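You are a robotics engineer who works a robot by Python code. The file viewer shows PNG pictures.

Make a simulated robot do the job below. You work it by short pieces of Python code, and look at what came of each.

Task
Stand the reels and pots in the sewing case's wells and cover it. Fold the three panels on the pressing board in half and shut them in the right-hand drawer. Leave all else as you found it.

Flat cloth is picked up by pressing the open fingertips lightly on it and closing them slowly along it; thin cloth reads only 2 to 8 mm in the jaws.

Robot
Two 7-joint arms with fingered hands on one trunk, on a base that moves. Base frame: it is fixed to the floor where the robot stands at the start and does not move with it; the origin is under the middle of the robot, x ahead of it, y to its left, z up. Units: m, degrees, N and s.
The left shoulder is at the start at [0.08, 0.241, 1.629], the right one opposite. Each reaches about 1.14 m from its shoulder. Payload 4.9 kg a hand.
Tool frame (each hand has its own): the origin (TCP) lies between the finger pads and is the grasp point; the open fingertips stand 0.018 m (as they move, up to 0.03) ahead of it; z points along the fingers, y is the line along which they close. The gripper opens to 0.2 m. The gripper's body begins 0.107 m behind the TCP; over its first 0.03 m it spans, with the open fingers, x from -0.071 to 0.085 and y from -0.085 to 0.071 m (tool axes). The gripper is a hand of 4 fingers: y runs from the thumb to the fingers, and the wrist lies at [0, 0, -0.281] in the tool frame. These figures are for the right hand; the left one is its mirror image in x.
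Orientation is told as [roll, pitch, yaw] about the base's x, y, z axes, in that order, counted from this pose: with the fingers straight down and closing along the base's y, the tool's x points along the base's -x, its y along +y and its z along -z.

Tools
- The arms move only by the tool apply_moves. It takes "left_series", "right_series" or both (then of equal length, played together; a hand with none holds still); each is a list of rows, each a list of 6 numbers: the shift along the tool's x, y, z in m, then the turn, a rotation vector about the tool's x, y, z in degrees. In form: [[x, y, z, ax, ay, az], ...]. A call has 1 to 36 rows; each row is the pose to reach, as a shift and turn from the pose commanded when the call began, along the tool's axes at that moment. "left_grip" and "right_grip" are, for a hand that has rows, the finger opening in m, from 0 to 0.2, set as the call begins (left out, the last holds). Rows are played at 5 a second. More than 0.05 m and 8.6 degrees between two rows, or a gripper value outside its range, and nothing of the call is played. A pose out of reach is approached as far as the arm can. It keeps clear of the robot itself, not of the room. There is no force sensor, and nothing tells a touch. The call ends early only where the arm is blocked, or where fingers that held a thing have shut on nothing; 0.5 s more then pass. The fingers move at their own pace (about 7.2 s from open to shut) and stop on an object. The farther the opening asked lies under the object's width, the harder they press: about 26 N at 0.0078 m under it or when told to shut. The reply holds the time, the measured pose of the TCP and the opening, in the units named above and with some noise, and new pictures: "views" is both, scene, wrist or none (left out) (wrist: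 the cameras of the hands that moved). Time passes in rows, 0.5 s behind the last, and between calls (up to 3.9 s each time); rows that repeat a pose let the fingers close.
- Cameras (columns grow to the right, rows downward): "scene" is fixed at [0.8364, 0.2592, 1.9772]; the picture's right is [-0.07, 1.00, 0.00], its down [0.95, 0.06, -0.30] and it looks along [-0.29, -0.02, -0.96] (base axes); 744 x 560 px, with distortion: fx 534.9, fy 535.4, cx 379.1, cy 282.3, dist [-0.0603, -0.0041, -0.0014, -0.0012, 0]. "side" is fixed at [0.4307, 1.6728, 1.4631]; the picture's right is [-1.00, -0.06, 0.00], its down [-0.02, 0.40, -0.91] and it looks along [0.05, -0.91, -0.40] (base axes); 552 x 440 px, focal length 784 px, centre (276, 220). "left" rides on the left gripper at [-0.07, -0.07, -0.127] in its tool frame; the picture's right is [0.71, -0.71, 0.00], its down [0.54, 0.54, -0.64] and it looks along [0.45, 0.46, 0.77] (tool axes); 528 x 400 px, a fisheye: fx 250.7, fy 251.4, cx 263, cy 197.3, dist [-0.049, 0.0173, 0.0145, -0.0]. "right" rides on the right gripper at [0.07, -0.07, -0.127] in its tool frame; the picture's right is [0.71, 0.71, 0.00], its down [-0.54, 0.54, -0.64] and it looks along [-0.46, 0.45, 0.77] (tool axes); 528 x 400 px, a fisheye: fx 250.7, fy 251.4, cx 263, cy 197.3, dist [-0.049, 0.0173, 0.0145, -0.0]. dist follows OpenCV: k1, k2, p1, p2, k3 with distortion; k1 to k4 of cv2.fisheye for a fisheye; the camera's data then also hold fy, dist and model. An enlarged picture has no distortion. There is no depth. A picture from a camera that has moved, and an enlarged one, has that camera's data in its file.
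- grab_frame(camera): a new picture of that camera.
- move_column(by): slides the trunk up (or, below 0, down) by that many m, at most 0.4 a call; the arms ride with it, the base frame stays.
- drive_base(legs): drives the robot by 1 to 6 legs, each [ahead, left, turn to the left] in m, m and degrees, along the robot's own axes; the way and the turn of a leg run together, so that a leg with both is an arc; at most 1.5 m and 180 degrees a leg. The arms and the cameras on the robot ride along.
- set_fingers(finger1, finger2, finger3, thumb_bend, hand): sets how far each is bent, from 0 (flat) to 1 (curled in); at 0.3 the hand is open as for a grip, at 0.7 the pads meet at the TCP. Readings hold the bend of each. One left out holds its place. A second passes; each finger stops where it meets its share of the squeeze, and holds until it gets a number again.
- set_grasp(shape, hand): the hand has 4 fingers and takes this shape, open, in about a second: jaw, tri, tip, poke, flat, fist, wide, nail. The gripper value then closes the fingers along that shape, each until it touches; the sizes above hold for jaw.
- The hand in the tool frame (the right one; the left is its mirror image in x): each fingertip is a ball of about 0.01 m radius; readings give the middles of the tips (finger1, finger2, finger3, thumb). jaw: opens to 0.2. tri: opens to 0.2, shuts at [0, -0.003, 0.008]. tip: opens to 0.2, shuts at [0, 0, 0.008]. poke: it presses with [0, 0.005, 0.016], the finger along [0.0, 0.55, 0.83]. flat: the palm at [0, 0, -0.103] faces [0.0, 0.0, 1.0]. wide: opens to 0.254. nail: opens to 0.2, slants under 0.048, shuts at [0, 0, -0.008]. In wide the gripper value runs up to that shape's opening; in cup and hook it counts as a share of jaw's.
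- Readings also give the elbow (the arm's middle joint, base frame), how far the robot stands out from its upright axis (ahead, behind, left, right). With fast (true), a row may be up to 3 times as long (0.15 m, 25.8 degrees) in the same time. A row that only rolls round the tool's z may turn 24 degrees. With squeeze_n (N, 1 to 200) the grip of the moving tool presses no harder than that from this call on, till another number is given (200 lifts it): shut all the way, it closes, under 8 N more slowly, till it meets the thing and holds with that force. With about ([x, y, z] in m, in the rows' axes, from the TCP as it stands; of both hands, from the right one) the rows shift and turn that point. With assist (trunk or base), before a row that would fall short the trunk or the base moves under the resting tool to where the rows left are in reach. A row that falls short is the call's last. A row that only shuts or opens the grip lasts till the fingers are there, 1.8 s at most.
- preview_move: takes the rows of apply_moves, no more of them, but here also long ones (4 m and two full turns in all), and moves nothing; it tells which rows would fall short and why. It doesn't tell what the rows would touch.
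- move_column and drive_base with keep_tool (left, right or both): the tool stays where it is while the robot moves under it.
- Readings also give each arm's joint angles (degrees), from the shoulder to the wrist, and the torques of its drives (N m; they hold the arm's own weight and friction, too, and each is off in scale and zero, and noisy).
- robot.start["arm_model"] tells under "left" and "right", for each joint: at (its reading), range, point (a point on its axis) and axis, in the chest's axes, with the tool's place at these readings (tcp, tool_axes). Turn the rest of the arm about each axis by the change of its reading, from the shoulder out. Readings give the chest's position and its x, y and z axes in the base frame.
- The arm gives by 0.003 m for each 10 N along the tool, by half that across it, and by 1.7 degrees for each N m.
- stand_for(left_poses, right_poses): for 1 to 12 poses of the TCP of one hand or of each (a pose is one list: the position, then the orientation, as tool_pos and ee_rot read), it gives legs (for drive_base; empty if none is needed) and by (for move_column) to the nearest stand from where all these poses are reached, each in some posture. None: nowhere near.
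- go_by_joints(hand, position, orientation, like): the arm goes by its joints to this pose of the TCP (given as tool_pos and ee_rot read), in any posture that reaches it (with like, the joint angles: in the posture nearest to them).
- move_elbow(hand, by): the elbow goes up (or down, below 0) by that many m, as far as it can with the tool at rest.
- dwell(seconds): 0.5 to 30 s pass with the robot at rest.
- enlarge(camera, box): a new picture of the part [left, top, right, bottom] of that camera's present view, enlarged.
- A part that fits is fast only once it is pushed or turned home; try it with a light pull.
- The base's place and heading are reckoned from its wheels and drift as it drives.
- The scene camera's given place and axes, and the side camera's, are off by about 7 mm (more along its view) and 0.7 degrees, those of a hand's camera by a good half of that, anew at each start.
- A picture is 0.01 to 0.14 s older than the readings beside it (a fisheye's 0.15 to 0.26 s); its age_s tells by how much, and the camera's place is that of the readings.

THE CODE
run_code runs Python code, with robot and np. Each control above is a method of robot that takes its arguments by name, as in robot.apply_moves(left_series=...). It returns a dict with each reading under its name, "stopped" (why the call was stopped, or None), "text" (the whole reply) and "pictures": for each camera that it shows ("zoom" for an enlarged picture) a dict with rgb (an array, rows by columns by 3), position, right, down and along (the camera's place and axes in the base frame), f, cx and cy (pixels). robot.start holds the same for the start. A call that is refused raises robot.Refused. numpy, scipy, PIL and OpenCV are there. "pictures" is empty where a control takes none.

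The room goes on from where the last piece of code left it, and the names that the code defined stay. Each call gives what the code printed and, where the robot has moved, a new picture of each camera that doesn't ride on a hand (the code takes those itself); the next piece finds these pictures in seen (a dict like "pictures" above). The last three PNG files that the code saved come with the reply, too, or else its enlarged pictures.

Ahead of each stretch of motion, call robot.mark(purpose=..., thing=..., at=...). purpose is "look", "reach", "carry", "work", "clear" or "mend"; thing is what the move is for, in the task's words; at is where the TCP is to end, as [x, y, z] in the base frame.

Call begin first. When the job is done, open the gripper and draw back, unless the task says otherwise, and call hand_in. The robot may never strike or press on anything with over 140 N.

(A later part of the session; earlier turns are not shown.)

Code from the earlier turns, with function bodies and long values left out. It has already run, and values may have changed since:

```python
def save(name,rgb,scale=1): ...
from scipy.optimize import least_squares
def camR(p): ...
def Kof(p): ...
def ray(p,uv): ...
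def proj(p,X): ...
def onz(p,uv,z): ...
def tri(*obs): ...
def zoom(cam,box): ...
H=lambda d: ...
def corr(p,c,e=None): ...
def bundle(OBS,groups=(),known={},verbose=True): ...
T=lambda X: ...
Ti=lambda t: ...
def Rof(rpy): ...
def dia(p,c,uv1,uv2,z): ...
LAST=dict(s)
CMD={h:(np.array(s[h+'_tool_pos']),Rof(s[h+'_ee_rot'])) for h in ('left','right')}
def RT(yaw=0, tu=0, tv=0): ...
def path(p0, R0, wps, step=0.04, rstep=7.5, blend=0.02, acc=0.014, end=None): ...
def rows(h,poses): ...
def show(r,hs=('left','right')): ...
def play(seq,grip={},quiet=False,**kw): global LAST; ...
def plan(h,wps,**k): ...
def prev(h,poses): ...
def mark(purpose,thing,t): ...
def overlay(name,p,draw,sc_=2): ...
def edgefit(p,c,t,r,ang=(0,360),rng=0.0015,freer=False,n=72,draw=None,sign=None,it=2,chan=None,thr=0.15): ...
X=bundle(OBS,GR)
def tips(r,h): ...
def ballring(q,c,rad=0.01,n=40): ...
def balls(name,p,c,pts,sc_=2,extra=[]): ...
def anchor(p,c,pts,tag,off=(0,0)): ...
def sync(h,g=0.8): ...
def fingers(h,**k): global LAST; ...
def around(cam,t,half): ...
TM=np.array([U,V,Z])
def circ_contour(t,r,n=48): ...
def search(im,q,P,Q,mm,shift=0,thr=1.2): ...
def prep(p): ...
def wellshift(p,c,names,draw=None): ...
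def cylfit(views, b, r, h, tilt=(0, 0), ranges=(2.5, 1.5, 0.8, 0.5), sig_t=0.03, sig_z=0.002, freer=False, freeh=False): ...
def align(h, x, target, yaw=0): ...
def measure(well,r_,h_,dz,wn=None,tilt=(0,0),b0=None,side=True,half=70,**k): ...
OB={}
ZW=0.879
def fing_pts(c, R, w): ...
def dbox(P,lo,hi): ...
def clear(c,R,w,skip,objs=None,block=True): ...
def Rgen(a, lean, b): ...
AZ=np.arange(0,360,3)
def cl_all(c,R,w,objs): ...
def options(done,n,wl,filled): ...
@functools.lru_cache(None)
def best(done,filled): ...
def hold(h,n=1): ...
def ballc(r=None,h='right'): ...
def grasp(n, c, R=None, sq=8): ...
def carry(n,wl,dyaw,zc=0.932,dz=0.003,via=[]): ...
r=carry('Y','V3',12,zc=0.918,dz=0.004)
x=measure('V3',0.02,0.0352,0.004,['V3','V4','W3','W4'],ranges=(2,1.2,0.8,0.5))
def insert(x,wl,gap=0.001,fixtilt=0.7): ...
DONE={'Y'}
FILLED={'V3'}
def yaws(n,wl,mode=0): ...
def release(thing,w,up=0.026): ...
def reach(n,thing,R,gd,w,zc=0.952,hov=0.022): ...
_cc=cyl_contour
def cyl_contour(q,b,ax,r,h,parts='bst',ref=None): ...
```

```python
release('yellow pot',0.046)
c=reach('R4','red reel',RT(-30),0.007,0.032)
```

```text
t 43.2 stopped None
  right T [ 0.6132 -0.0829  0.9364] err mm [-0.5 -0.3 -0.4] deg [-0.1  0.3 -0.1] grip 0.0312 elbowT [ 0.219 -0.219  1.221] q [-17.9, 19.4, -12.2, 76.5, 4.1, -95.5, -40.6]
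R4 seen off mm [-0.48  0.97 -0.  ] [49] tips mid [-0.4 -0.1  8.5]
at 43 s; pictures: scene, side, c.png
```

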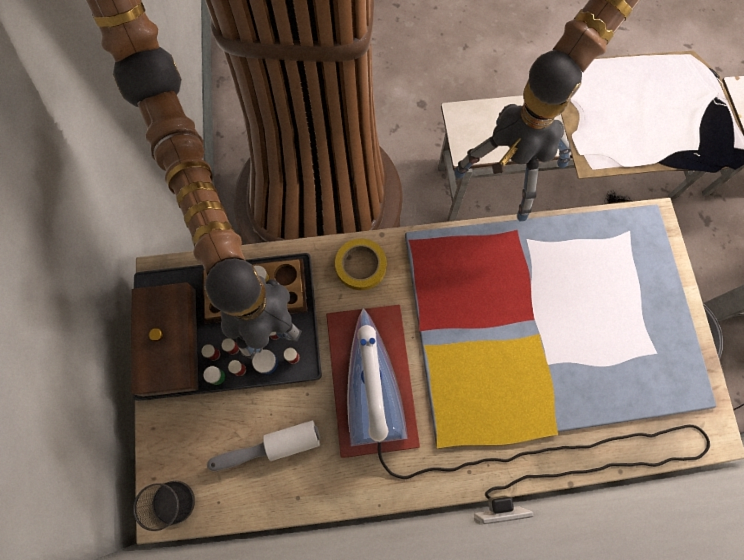

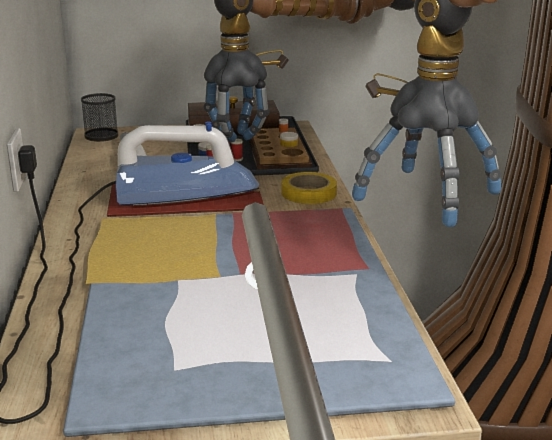

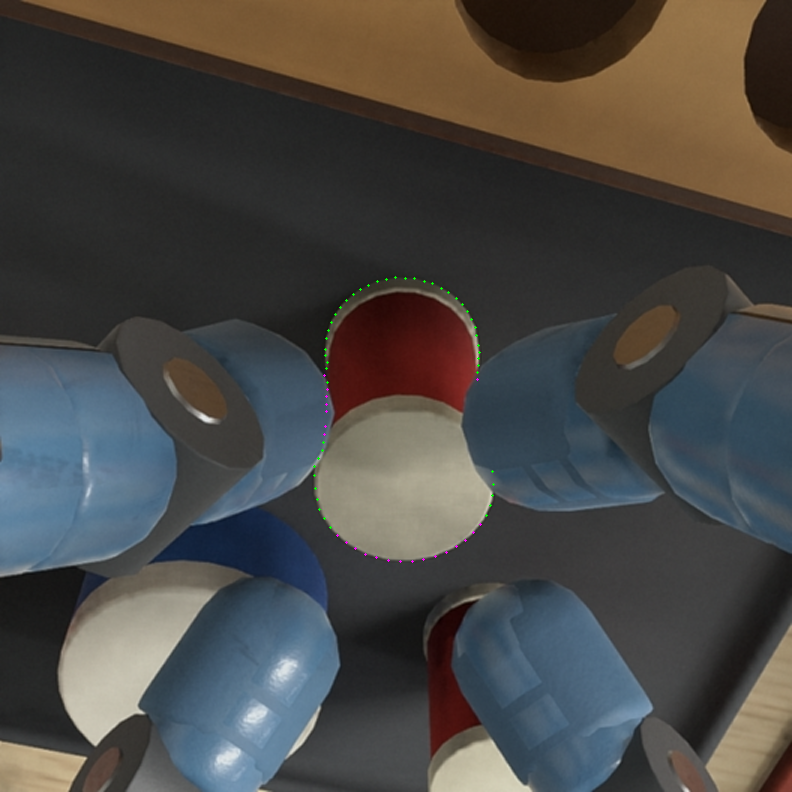

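```python
grasp('R4',c+[0.0003,-0.0002,0])
mark('carry','red reel',T(X['W1'])+[0,0,0.03])
r=carry('R4','W1',-15,zc=0.926,dz=0.004); print(r['right_fingertips'],ballc())
x=measure('W1',0.013,0.0435,0.004,['W1','W2','W3','V2'],ranges=(2,1.2,0.8,0.5),freeh=True)
```

```text
t 45.7 stopped None
  right T [ 0.6142 -0.0822  0.9152] err mm [ 0.7 -0.4  0.4] deg [-0.1  0.2 -0.1] grip 0.0211 elbowT [ 0.22  -0.218  1.222] q [-18.0, 19.6, -12.3, 73.2, 4.2, -92.4, -40.5]
[[0.0193, -0.0003, 0.0077], [0.0, 0.0202, 0.0084], [-0.0206, 0.0002, 0.0081], [0.0001, -0.0186, 0.0075]] centre [ 0.6147 -0.082   0.9073]
t 49.0 stopped None
  right T [ 0.5466 -0.2003  0.9425] err mm [0.2 0.3 0.2] deg [0.1 0.  0. ] grip 0.0211 elbowT [ 0.132 -0.248  1.191] q [-9.7, 7.3, -7.1, 93.1, 1.2, -100.1, -38.7]
[[0.0193, -0.0003, 0.0077], [0.0, 0.0202, 0.0084], [-0.0201, -0.0001, 0.0082], [0.0001, -0.0186, 0.0075]] [ 0.5469 -0.2002  0.9346]
side shift (array([-0.0746,  0.0834]), 142)
hand shift (array([ 0.1558, -0.3865]), 47) | off mm [-0.8   1.3   4.31] tilt deg [ 0.81 -1.13] r,h [0.013  0.0439] [45, 65]
at 49 s; pictures: scene, side, a.png, b.png
```

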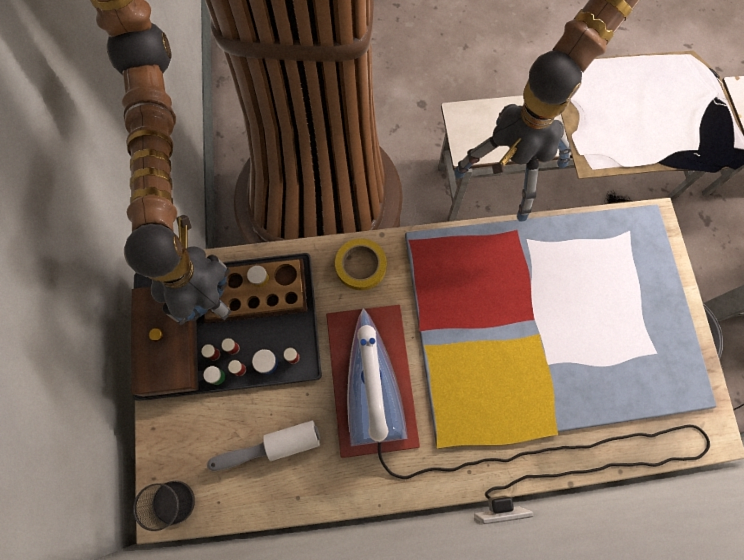

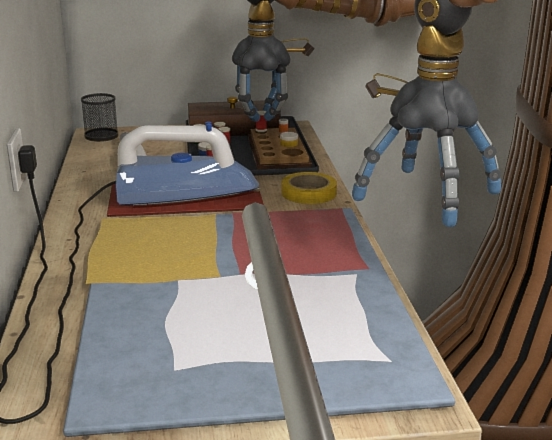

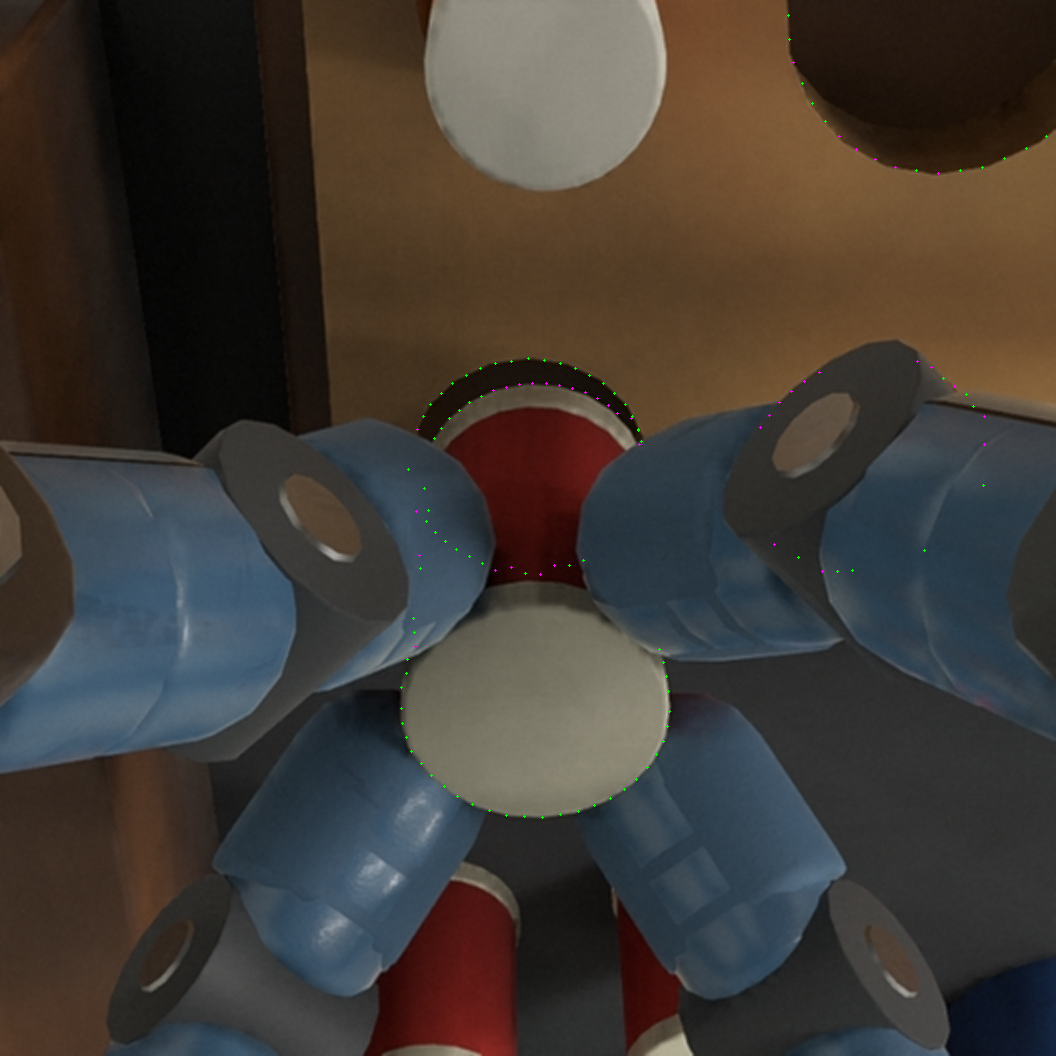

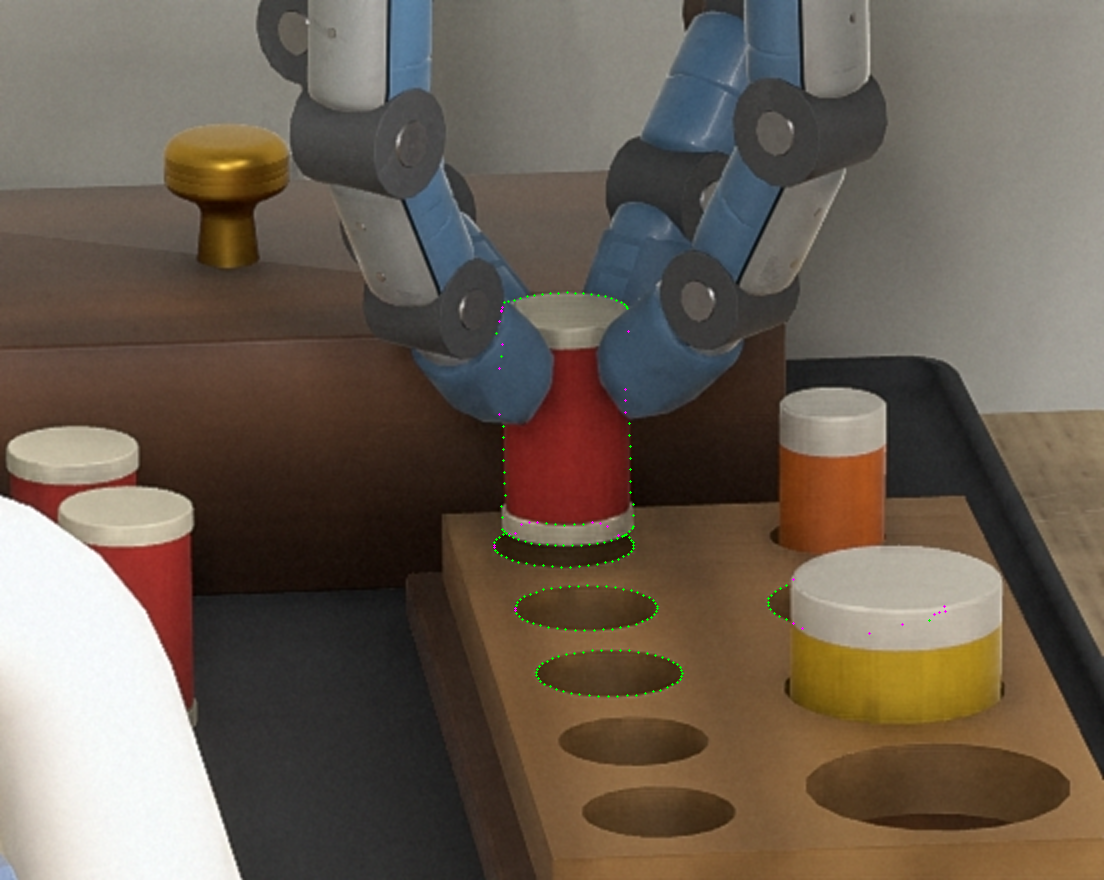

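```python
insert(x,'W1')
save('b.png',around('side',T(X['W1'])+[0,0,0.02],37)['rgb'],1.2)
DONE|={'R4'}; FILLED|={'W1'}; yaws('R5','W2')
```

```text
t 50.6 stopped None
  right T [ 0.5466 -0.2007  0.9243] err mm [-0.1  0.5 -0.3] deg [-0.1 -0.1  0. ] grip 0.0209 elbowT [ 0.129 -0.247  1.19 ] q [-9.9, 6.9, -7.4, 91.1, 0.0, -97.2, -38.3]
7 [[0.0193, -0.0003, 0.0077], [0.0, 0.0202, 0.0084], [-0.0201, -0.0001, 0.0082], [0.0001, -0.0186, 0.0075]]
R5 {-90: -0.1, -84: -0.2, -78: 0.1, -72: 0.7, -66: 1.8, -60: 3.1, -54: 4.8, -48: 6.9, -42: 9.3, -36: 8.2, -30: 5.9, -24: 3.9, -18: 2.4, -12: 1.2, -6: 0.4, 0: -0.1}
W2 {-90: -10.5, -84: -10.5, -78: -10.5, -72: -9.3, -66: -7.0, -60: -3.6, -54: -0.1, -48: 3.3, -42: 3.6, -36: 0.2, -30: -3.3, -24: -6.7, -18: -9.3, -12: -10.5, -6: -10.5, 0: -10.5}
at 51 s; pictures: scene, side, b.png
```

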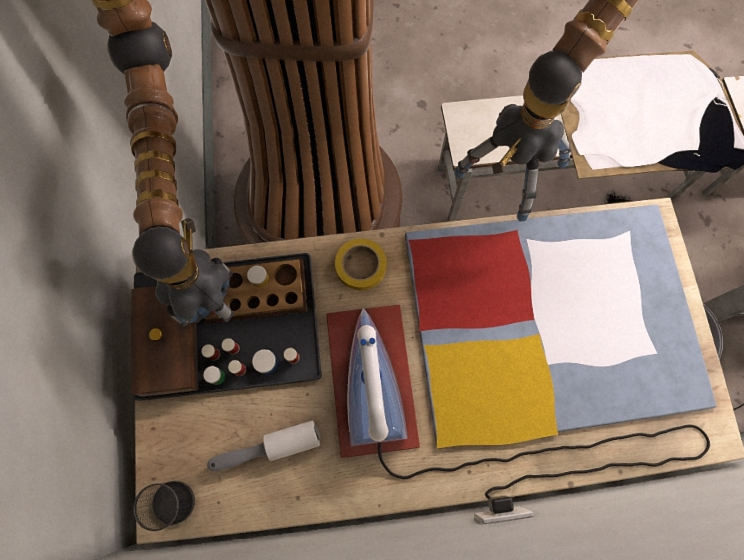

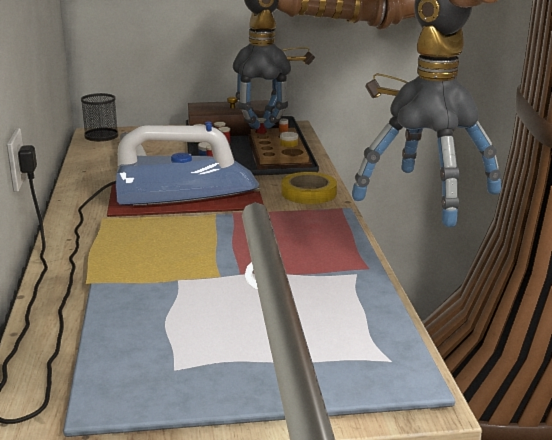

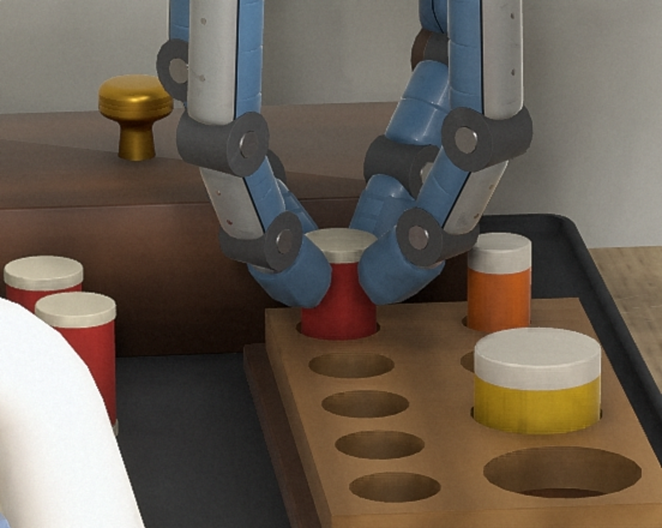

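```python
release('red reel',0.032)
c=reach('R5','red reel',RT(-45),0.007,0.032)
assert np.linalg.norm(c[:2]-OB['R5']['t'][:2])<0.0025
grasp('R5',c)
mark('carry','red reel',T(X['W2'])+[0,0,0.03])
r=carry('R5','W2',0,zc=0.928,dz=0.004); print(r['right_fingertips'],ballc())
x=measure('W2',0.013,0.0439,0.004,['W2','W3','W4'],ranges=(2,1.2,0.8,0.5))
```

```text
t 55.9 stopped None
  right T [ 0.6695 -0.0486  0.9366] err mm [ 0.4  0.4 -0.2] deg [ 0.  0. -0.] grip 0.0315 elbowT [ 0.279 -0.195  1.257] q [-21.7, 28.7, -11.1, 62.3, 5.4, -90.4, -24.1]
R5 seen off mm [ 0.09  1.65 -0.  ] [45] tips mid [ 0.1 -0.2  7.8]
t 58.7 stopped None
  right T [ 0.6688 -0.0477  0.9149] err mm [-0.4 -0.3  0.1] deg [ 0.  0. -0.] grip 0.0218 elbowT [ 0.28  -0.194  1.258] q [-22.0, 29.0, -11.2, 58.8, 5.5, -87.1, -24.0]
[[0.0206, 0.0003, 0.0075], [0.0001, 0.0211, 0.0081], [-0.0198, 0.0004, 0.0076], [-0.0002, -0.0203, 0.0072]] centre [ 0.6689 -0.0473  0.9073]
t 62.2 stopped None
  right T [ 0.5461 -0.1609  0.9422] err mm [-0.4 -0.3  0.2] deg [ 0.  0. -0.] grip 0.0218 elbowT [ 0.137 -0.242  1.192] q [-12.1, 8.0, -9.4, 92.2, 1.4, -100.0, -33.9]
[[0.0198, 0.0006, 0.0063], [0.0001, 0.0211, 0.0081], [-0.0198, 0.0004, 0.0076], [-0.0002, -0.0203, 0.0072]] [ 0.5464 -0.1606  0.9349]
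side shift (array([-0.0918,  0.1713]), 130)
hand shift (array([ 0.0015, -0.5053]), 38) | off mm [ 0.06 -0.28  4.66] tilt deg [-1.05 -0.48] r,h [0.013  0.0439] [56, 47]
at 62 s; pictures: scene, side, c.png, a.png, b.png
```

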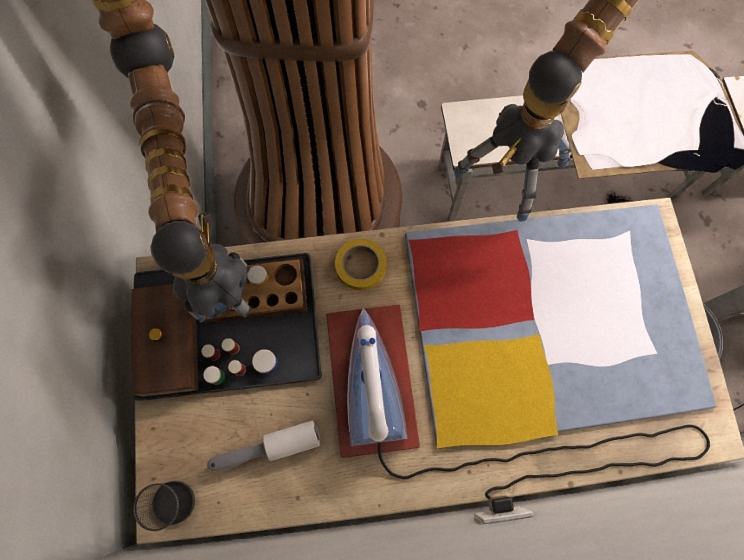

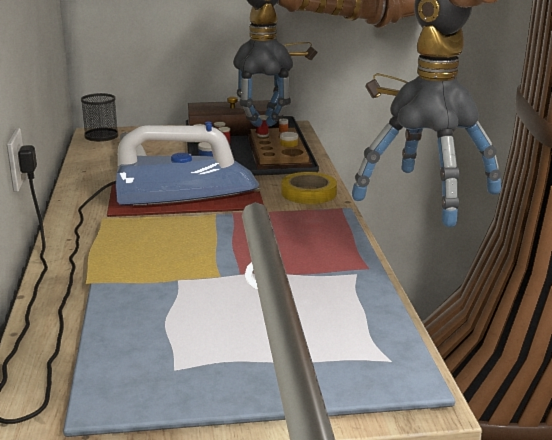

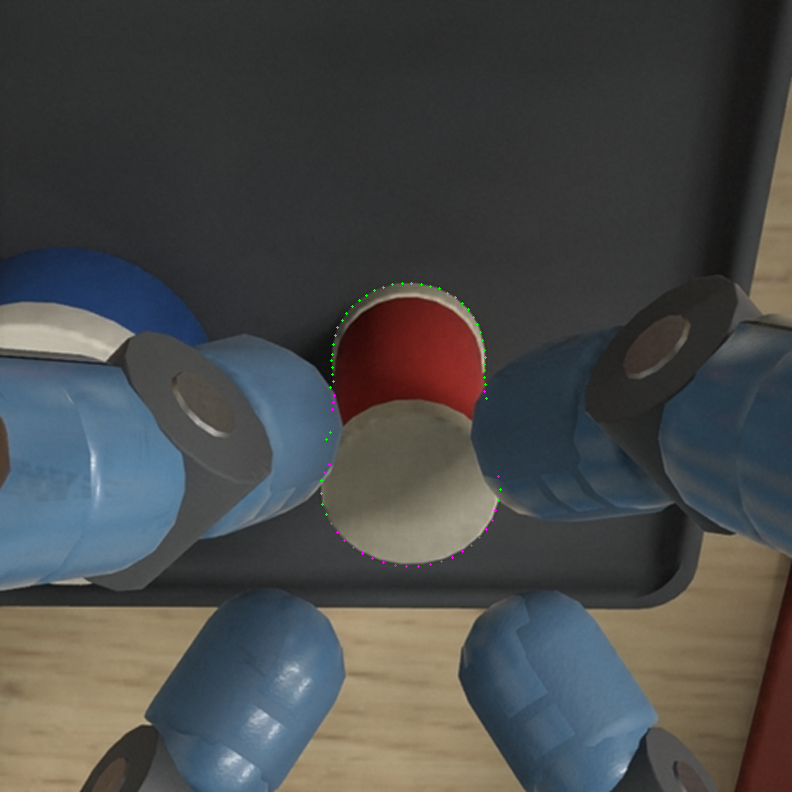

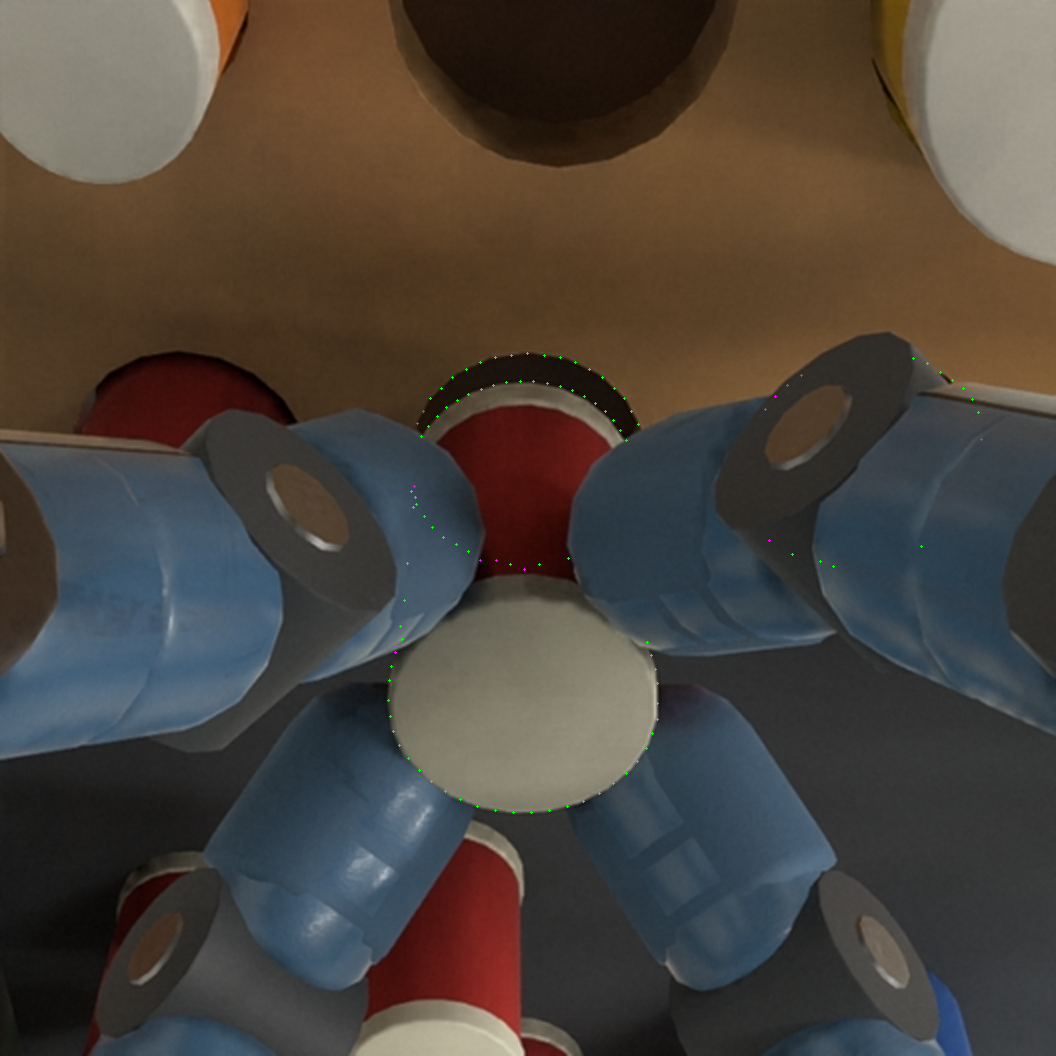

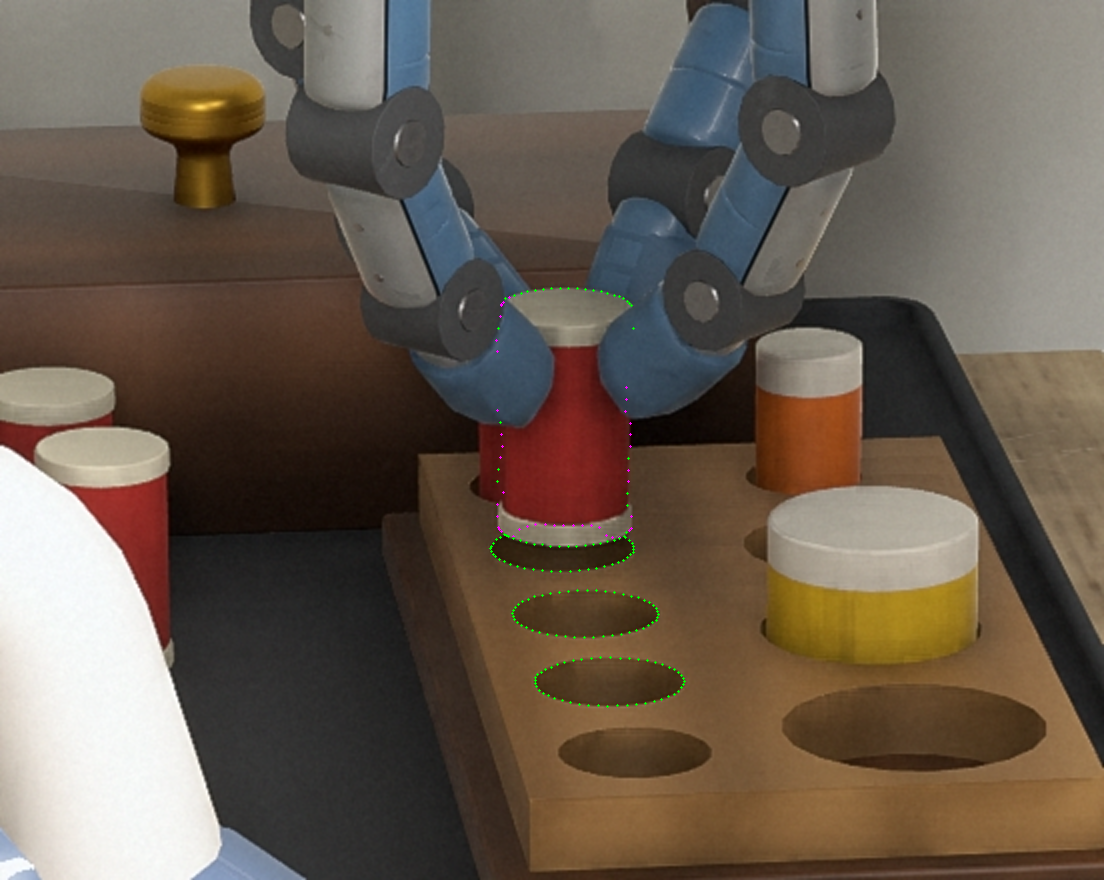

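```python
def cylfit(views,b,r,h,tilt=(0,0),ranges=(2.5,1.5,0.8,0.5),sig_t=0.03,sig_z=0.002,freer=False,freeh=False):
    x=np.array([*b,*tilt,r,h,0],float); x0=x.copy(); ims=[prep(v[0]) for v in views]; qs=[corr(v[0],v[1]) for v in views]
    con=lambda q,x:cyl_contour(q,x[:3],np.array([x[3],x[4],1.]),x[5],x[6])
    two=len(views)>1
    sh=lambda v,x:v[2]+(np.array([0,x[7]]) if v[1]=='right' and two else 0)
    for mm in ranges:
        Es=[search(im,q,*con(q,x),mm,sh(v,x)) for im,q,v in zip(ims,qs,views)]
        def f(x,split=False):
            R=[(((proj(q,con(q,x)[0]@TM)+sh(v,x)-E)*nr).sum(1)/ppm/max(0.15,mm*0.2))[ok] for q,v,(E,nr,ok,ppm) in zip(qs,views,Es)]
            if split: return R
            return np.concatenate(R+[(x[3:5]-x0[3:5])/sig_t,[(x[2]-x0[2])/sig_z,(x[5]-r)/(0.001 if freer else 2e-6),(x[6]-h)/(0.002 if freeh else 2e-6),x[7]/3]])
        x=least_squares(f,x,loss='cauchy',x_scale=[1e-3]*3+[.02,.02,1e-3,1e-3,3]).x
    R=f(x,True)
    for v,(E,nr,ok,ppm),rr in zip(views,Es,R): v[3].append((E[ok],np.abs(rr)<2))
    return x[:7],[int((np.abs(rr)<2).sum()) for rr in R]+[round(float(x[7]),1)]
x=measure('W2',0.013,0.0439,0.004,['W2','W3','W4'],ranges=(2,1.2,0.8,0.5))
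assert np.abs(x[:2]-T(X['W2'])[:2]).max()<0.001
insert(x,'W2')
save('a.png',around('side',T(X['W2'])+[0,0,0.02],37)['rgb'],1.2)
DONE|={'R5'}; FILLED|={'W2'}; yaws('R2','W3')
```

```text
side shift (array([-0.1078,  0.1735]), 131)
hand shift (array([ 0.1307, -0.4723]), 36) | off mm [-0.39 -0.69  4.5 ] tilt deg [-1.2  -0.07] r,h [0.013  0.0439] [58, 59, 3.1]
t 64.0 stopped None
  right T [ 0.5471 -0.1598  0.9239] err mm [-0.4  0.1 -0.2] deg [ 0.1 -0.1 -0. ] grip 0.0218 elbowT [ 0.141 -0.242  1.193] q [-12.2, 8.5, -9.5, 89.1, 1.6, -98.0, -33.7]
7 [[0.0198, 0.0006, 0.0063], [0.0001, 0.0211, 0.0081], [-0.0198, 0.0004, 0.0076], [-0.0002, -0.0203, 0.0072]]
R2 {-90: -10.7, -84: -10.7, -78: -10.7, -72: -10.7, -66: -10.7, -60: -9.1, -54: -5.7, -48: -2.2, -42: 1.3, -36: 2.8, -30: 2.9, -24: 0.1, -18: -3.4, -12: -6.9, -6: -10.2, 0: -10.7}
W3 {-90: -10.5, -84: -10.5, -78: -10.5, -72: -9.3, -66: -7.1, -60: -3.8, -54: -0.3, -48: 3.1, -42: 2.4, -36: -0.1, -30: -3.6, -24: -6.9, -18: -9.3, -12: -10.5, -6: -10.5, 0: -10.5}
at 64 s; pictures: scene, side, b.png, a.png
```

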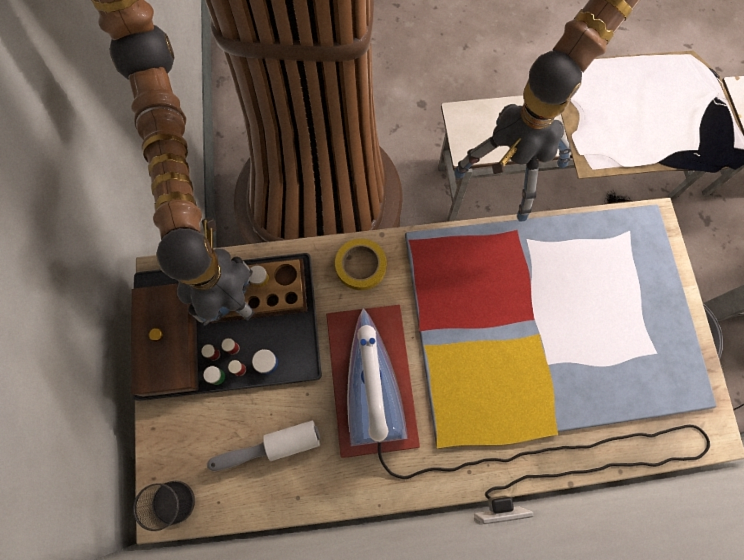

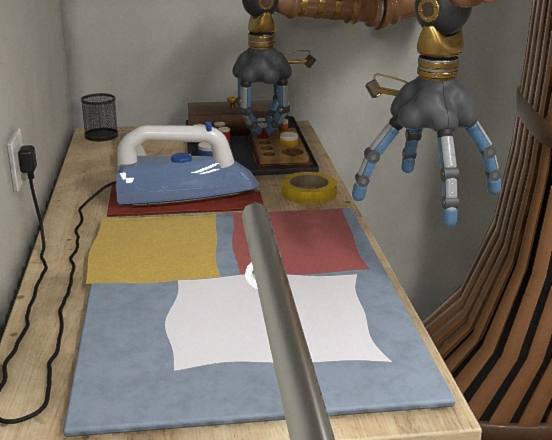

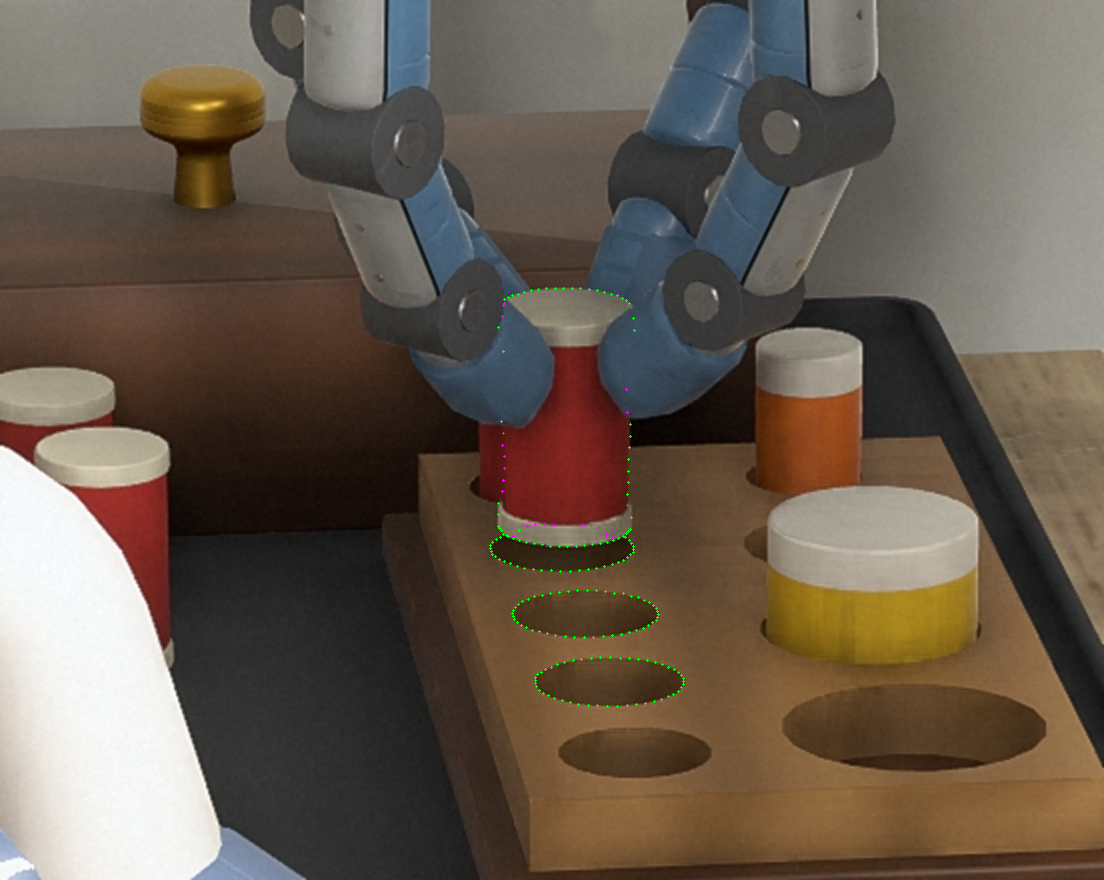

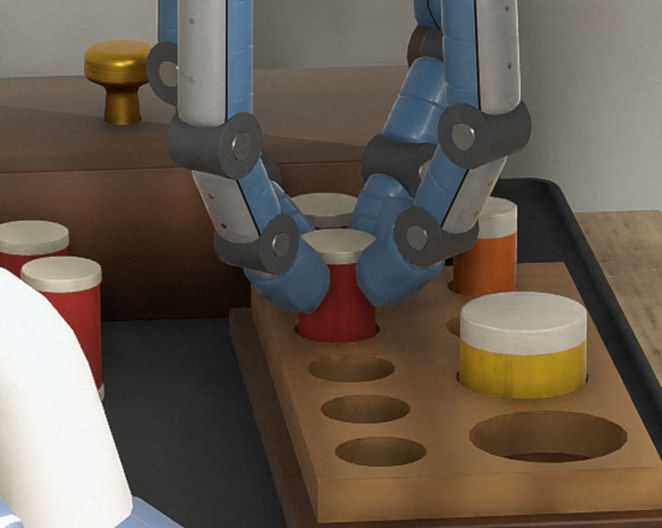

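```python
release('red reel',0.032)
c=reach('R2','red reel',RT(-33),0.007,0.032)
assert np.linalg.norm(c[:2]-OB['R2']['t'][:2])<0.0025
grasp('R2',c)
mark('carry','red reel',T(X['W3'])+[0,0,0.03])
r=carry('R2','W3',-12,zc=0.928,dz=0.004); print(r['right_fingertips'],ballc())
x=measure('W3',0.013,0.0439,0.004,['W3','W4','W5'],ranges=(2,1.2,0.8,0.5))
```

```text
t 68.5 stopped None
  right T [ 0.6349 -0.1726  0.9367] err mm [-0.1  0.  -0.1] deg [ 0.2 -0.1 -0. ] grip 0.0322 elbowT [ 0.222 -0.245  1.221] q [-10.4, 19.5, -10.3, 76.2, 3.6, -95.1, -47.0]
R2 seen off mm [ 0.11  0.61 -0.  ] [45, 0.0] tips mid [-0.1  0.   7.8]
t 71.3 stopped None
  right T [ 0.6348 -0.1722  0.9147] err mm [-0.4 -0.2 -0.1] deg [ 0.2 -0.1 -0. ] grip 0.0243 elbowT [ 0.222 -0.244  1.221] q [-10.5, 19.5, -10.4, 73.1, 3.7, -92.0, -47.0]
[[0.0204, -0.0009, 0.0072], [-0.0003, 0.0205, 0.008], [-0.0204, 0.0001, 0.0072], [-0.0003, -0.0201, 0.0065]] centre [ 0.6349 -0.1724  0.9075]
t 74.6 stopped None
  right T [ 0.5464 -0.12    0.9419] err mm [-0.1  0.3  0.1] deg [-0.1  0.2  0.2] grip 0.0238 elbowT [ 0.146 -0.235  1.195] q [-15.1, 9.3, -11.3, 90.6, 1.9, -99.8, -29.2]
[[0.0202, 0.0001, 0.0071], [-0.0003, 0.0205, 0.008], [-0.0199, -0.0005, 0.0076], [-0.0003, -0.0201, 0.0065]] [ 0.5464 -0.12    0.9346]
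side shift (array([-0.0577,  0.2639]), 132)
hand shift (array([0.4115, 0.2204]), 36) | off mm [-1.07  0.36  4.3 ] tilt deg [-0.4  -0.35] r,h [0.013  0.0439] [56, 56, -0.9]
at 75 s; pictures: scene, side, c.png, a.png, b.png
```

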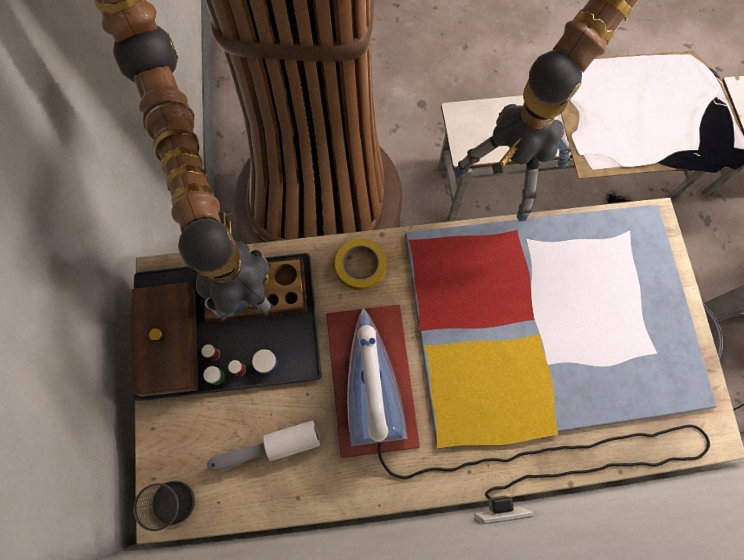

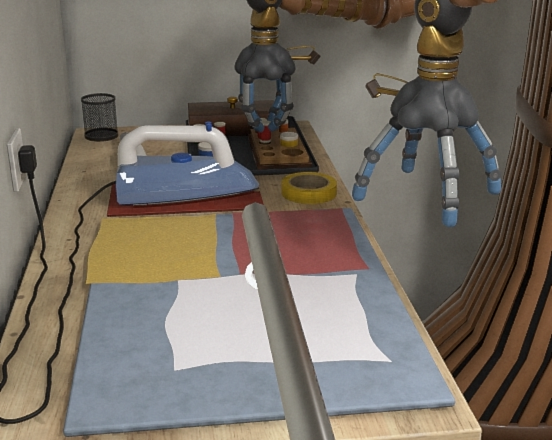

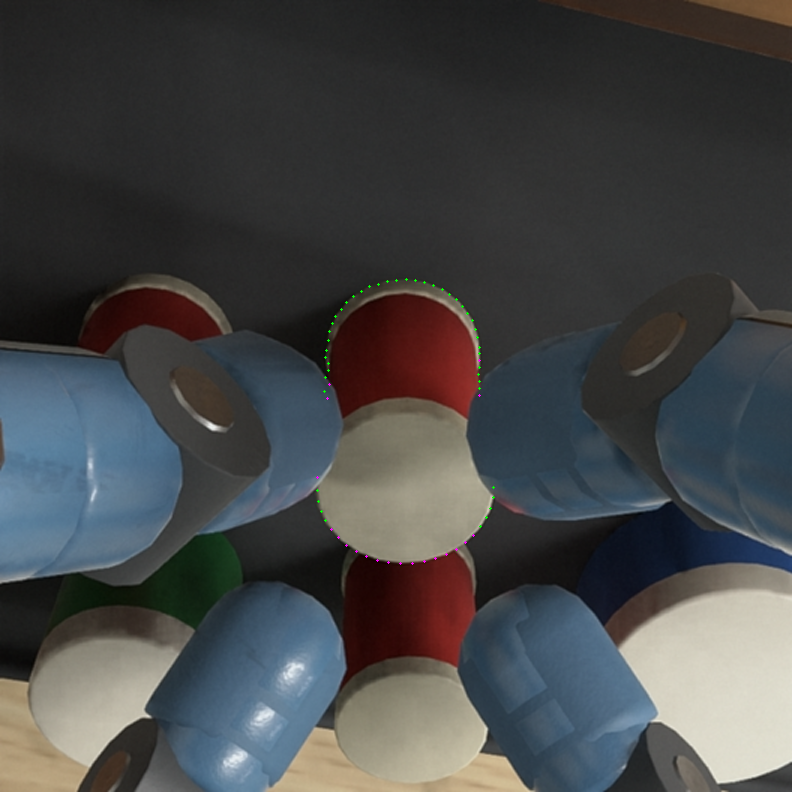

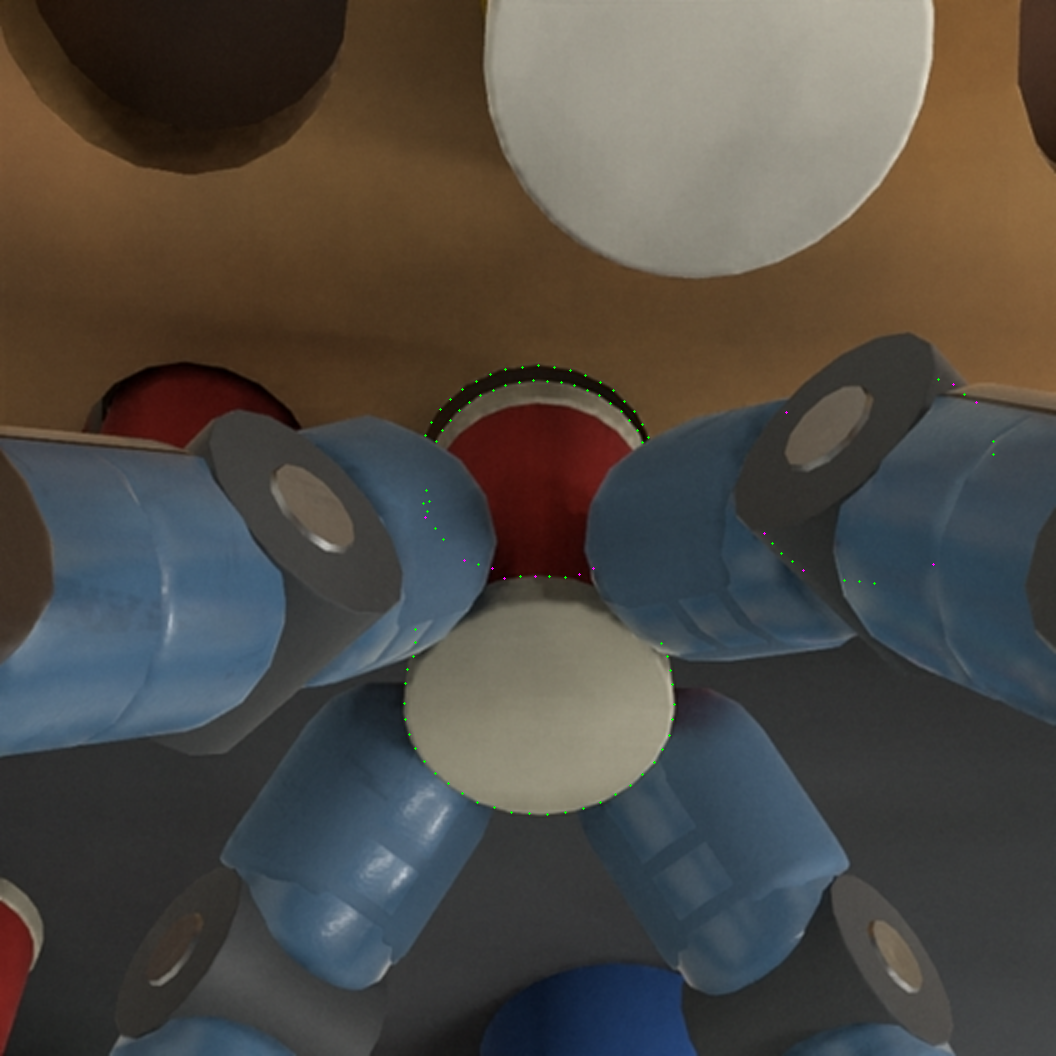

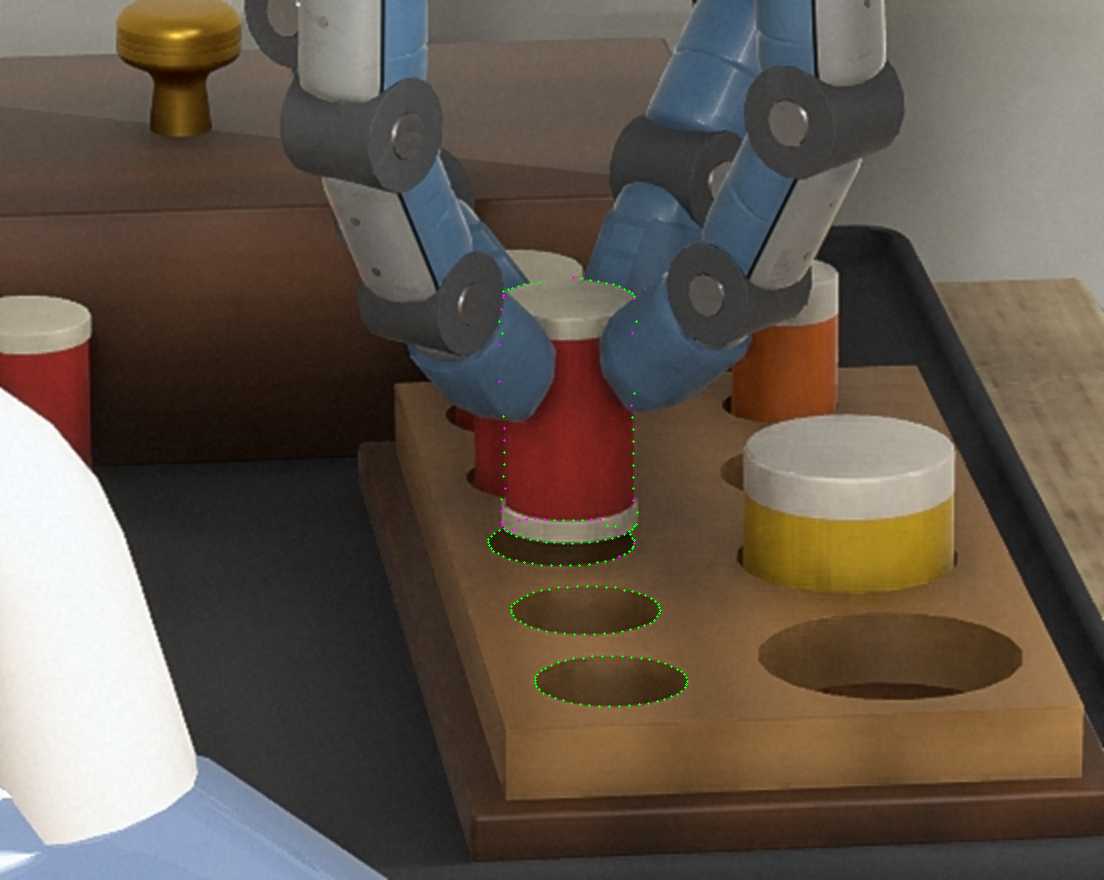

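```python
x[0]-=0.0002
insert(x,'W3')
save('a.png',around('side',T(X['W3'])+[0,0,0.02],37)['rgb'],1.2)
DONE|={'R2'}; FILLED|={'W3'}; yaws('B','V4')
```

```text
t 76.4 stopped None
  right T [ 0.5487 -0.1202  0.9242] err mm [0.7 0.2 0.1] deg [ 0.2 -0.1  0.1] grip 0.0238 elbowT [ 0.147 -0.235  1.195] q [-15.0, 9.5, -11.3, 88.0, 1.9, -97.3, -29.3]
7 [[0.0202, 0.0001, 0.0071], [-0.0003, 0.0205, 0.008], [-0.0199, -0.0005, 0.0076], [-0.0003, -0.0201, 0.0065]]
B {-90: -11.5, -84: -11.5, -78: -11.5, -72: -11.5, -66: -10.5, -60: -6.7, -54: -0.9, -48: 4.9, -42: 10.5, -36: 13.7, -30: 8.1, -24: 2.4, -18: -3.4, -12: -9.2, -6: -11.1, 0: -11.5}
V4 {-90: -10.7, -84: -10.7, -78: -10.7, -72: -10.3, -66: -7.3, -60: -2.3, -54: 2.0, -48: 6.9, -42: 6.9, -36: 1.9, -30: -2.3, -24: -7.3, -18: -10.4, -12: -10.7, -6: -10.7, 0: -10.7}
at 76 s; pictures: scene, side, a.png
```

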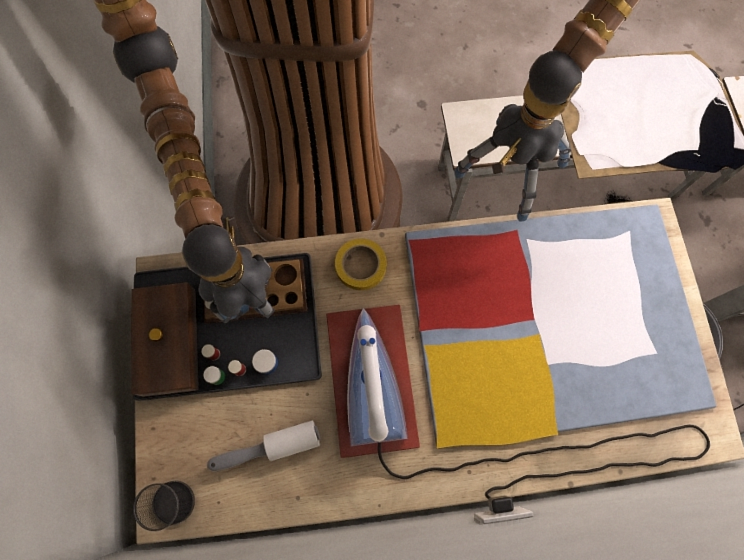

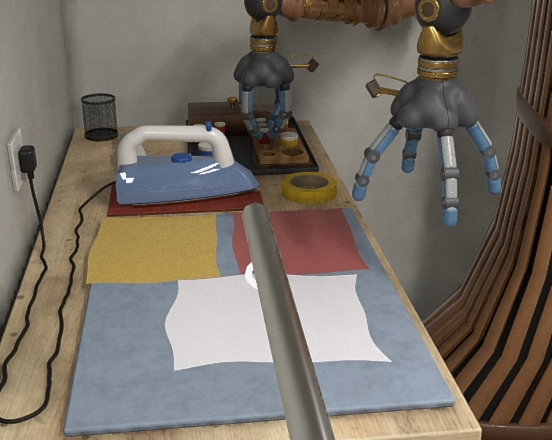

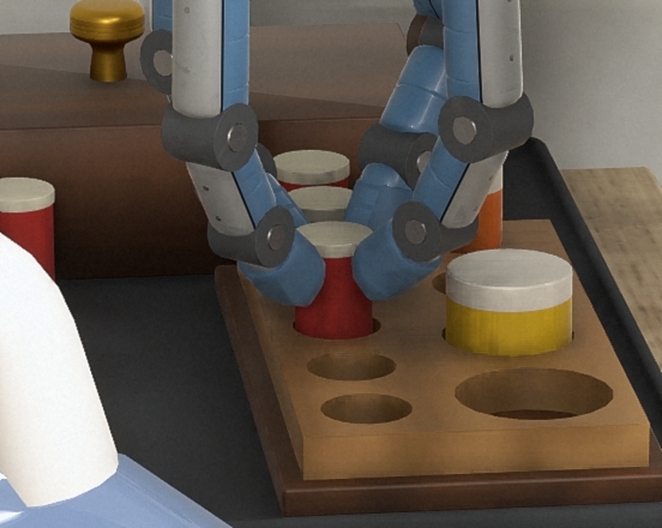

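```python
release('red reel',0.032)
c=reach('B','blue pot',RT(-39),0.006,0.054,hov=0.026)
assert np.linalg.norm(c[:2]-OB['B']['t'][:2])<0.003 and LAST['right_grip_width']>0.051
grasp('B',c)
mark('carry','blue pot',T(X['V4'])+[0,0,0.02])
r=carry('B','V4',-6,zc=0.928,dz=0.004); print(r['right_fingertips'],ballc())
x=measure('V4',0.0234,0.0293,0.004,['V4','W4','W5'],ranges=(2,1.2,0.8,0.5),freeh=True)
```

```text
t 81.1 stopped None
  right T [ 0.674  -0.1049  0.9276] err mm [0.4 0.3 0. ] deg [ 0.1  0.  -0.2] grip 0.0543 elbowT [ 0.272 -0.22   1.25 ] q [-16.2, 27.2, -11.7, 63.5, 5.5, -90.0, -34.6]
B seen off mm [ 1.01  0.89 -0.  ] [46, 0.0] tips mid [0.2 0.1 7.9]
t 84.3 stopped None
  right T [ 0.6744 -0.1052  0.9019] err mm [-0.2 -0.9  0.3] deg [ 0.1  0.  -0.3] grip 0.0432 elbowT [ 0.277 -0.217  1.252] q [-16.5, 27.7, -11.8, 59.1, 5.7, -86.1, -34.7]
[[0.0311, -0.0015, 0.008], [-0.0008, 0.0298, 0.008], [-0.0296, -0.0011, 0.0085], [-0.0004, -0.0311, 0.0078]] centre [ 0.6738 -0.1059  0.8938]
t 88.0 stopped None
  right T [ 0.4943 -0.0482  0.9296] err mm [-0.2  0.   0.6] deg [0.1 0.1 0. ] grip 0.0429 elbowT [ 0.117 -0.226  1.189] q [-20.7, 5.8, -14.8, 93.3, 1.7, -98.8, -19.9]
[[0.0309, 0.0, 0.0079], [-0.0008, 0.0298, 0.008], [-0.0296, -0.0011, 0.0085], [-0.0004, -0.0311, 0.0078]] [ 0.4939 -0.0486  0.9216]
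side shift (array([-0.0272,  0.2956]), 127)
hand shift (array([ 0.8738, -1.4001]), 46) | off mm [-0.3  -0.36  5.66] tilt deg [0.12 0.98] r,h [0.0234 0.0285] [62, 46, 4.4]
at 88 s; pictures: scene, side, c.png, a.png, b.png
```

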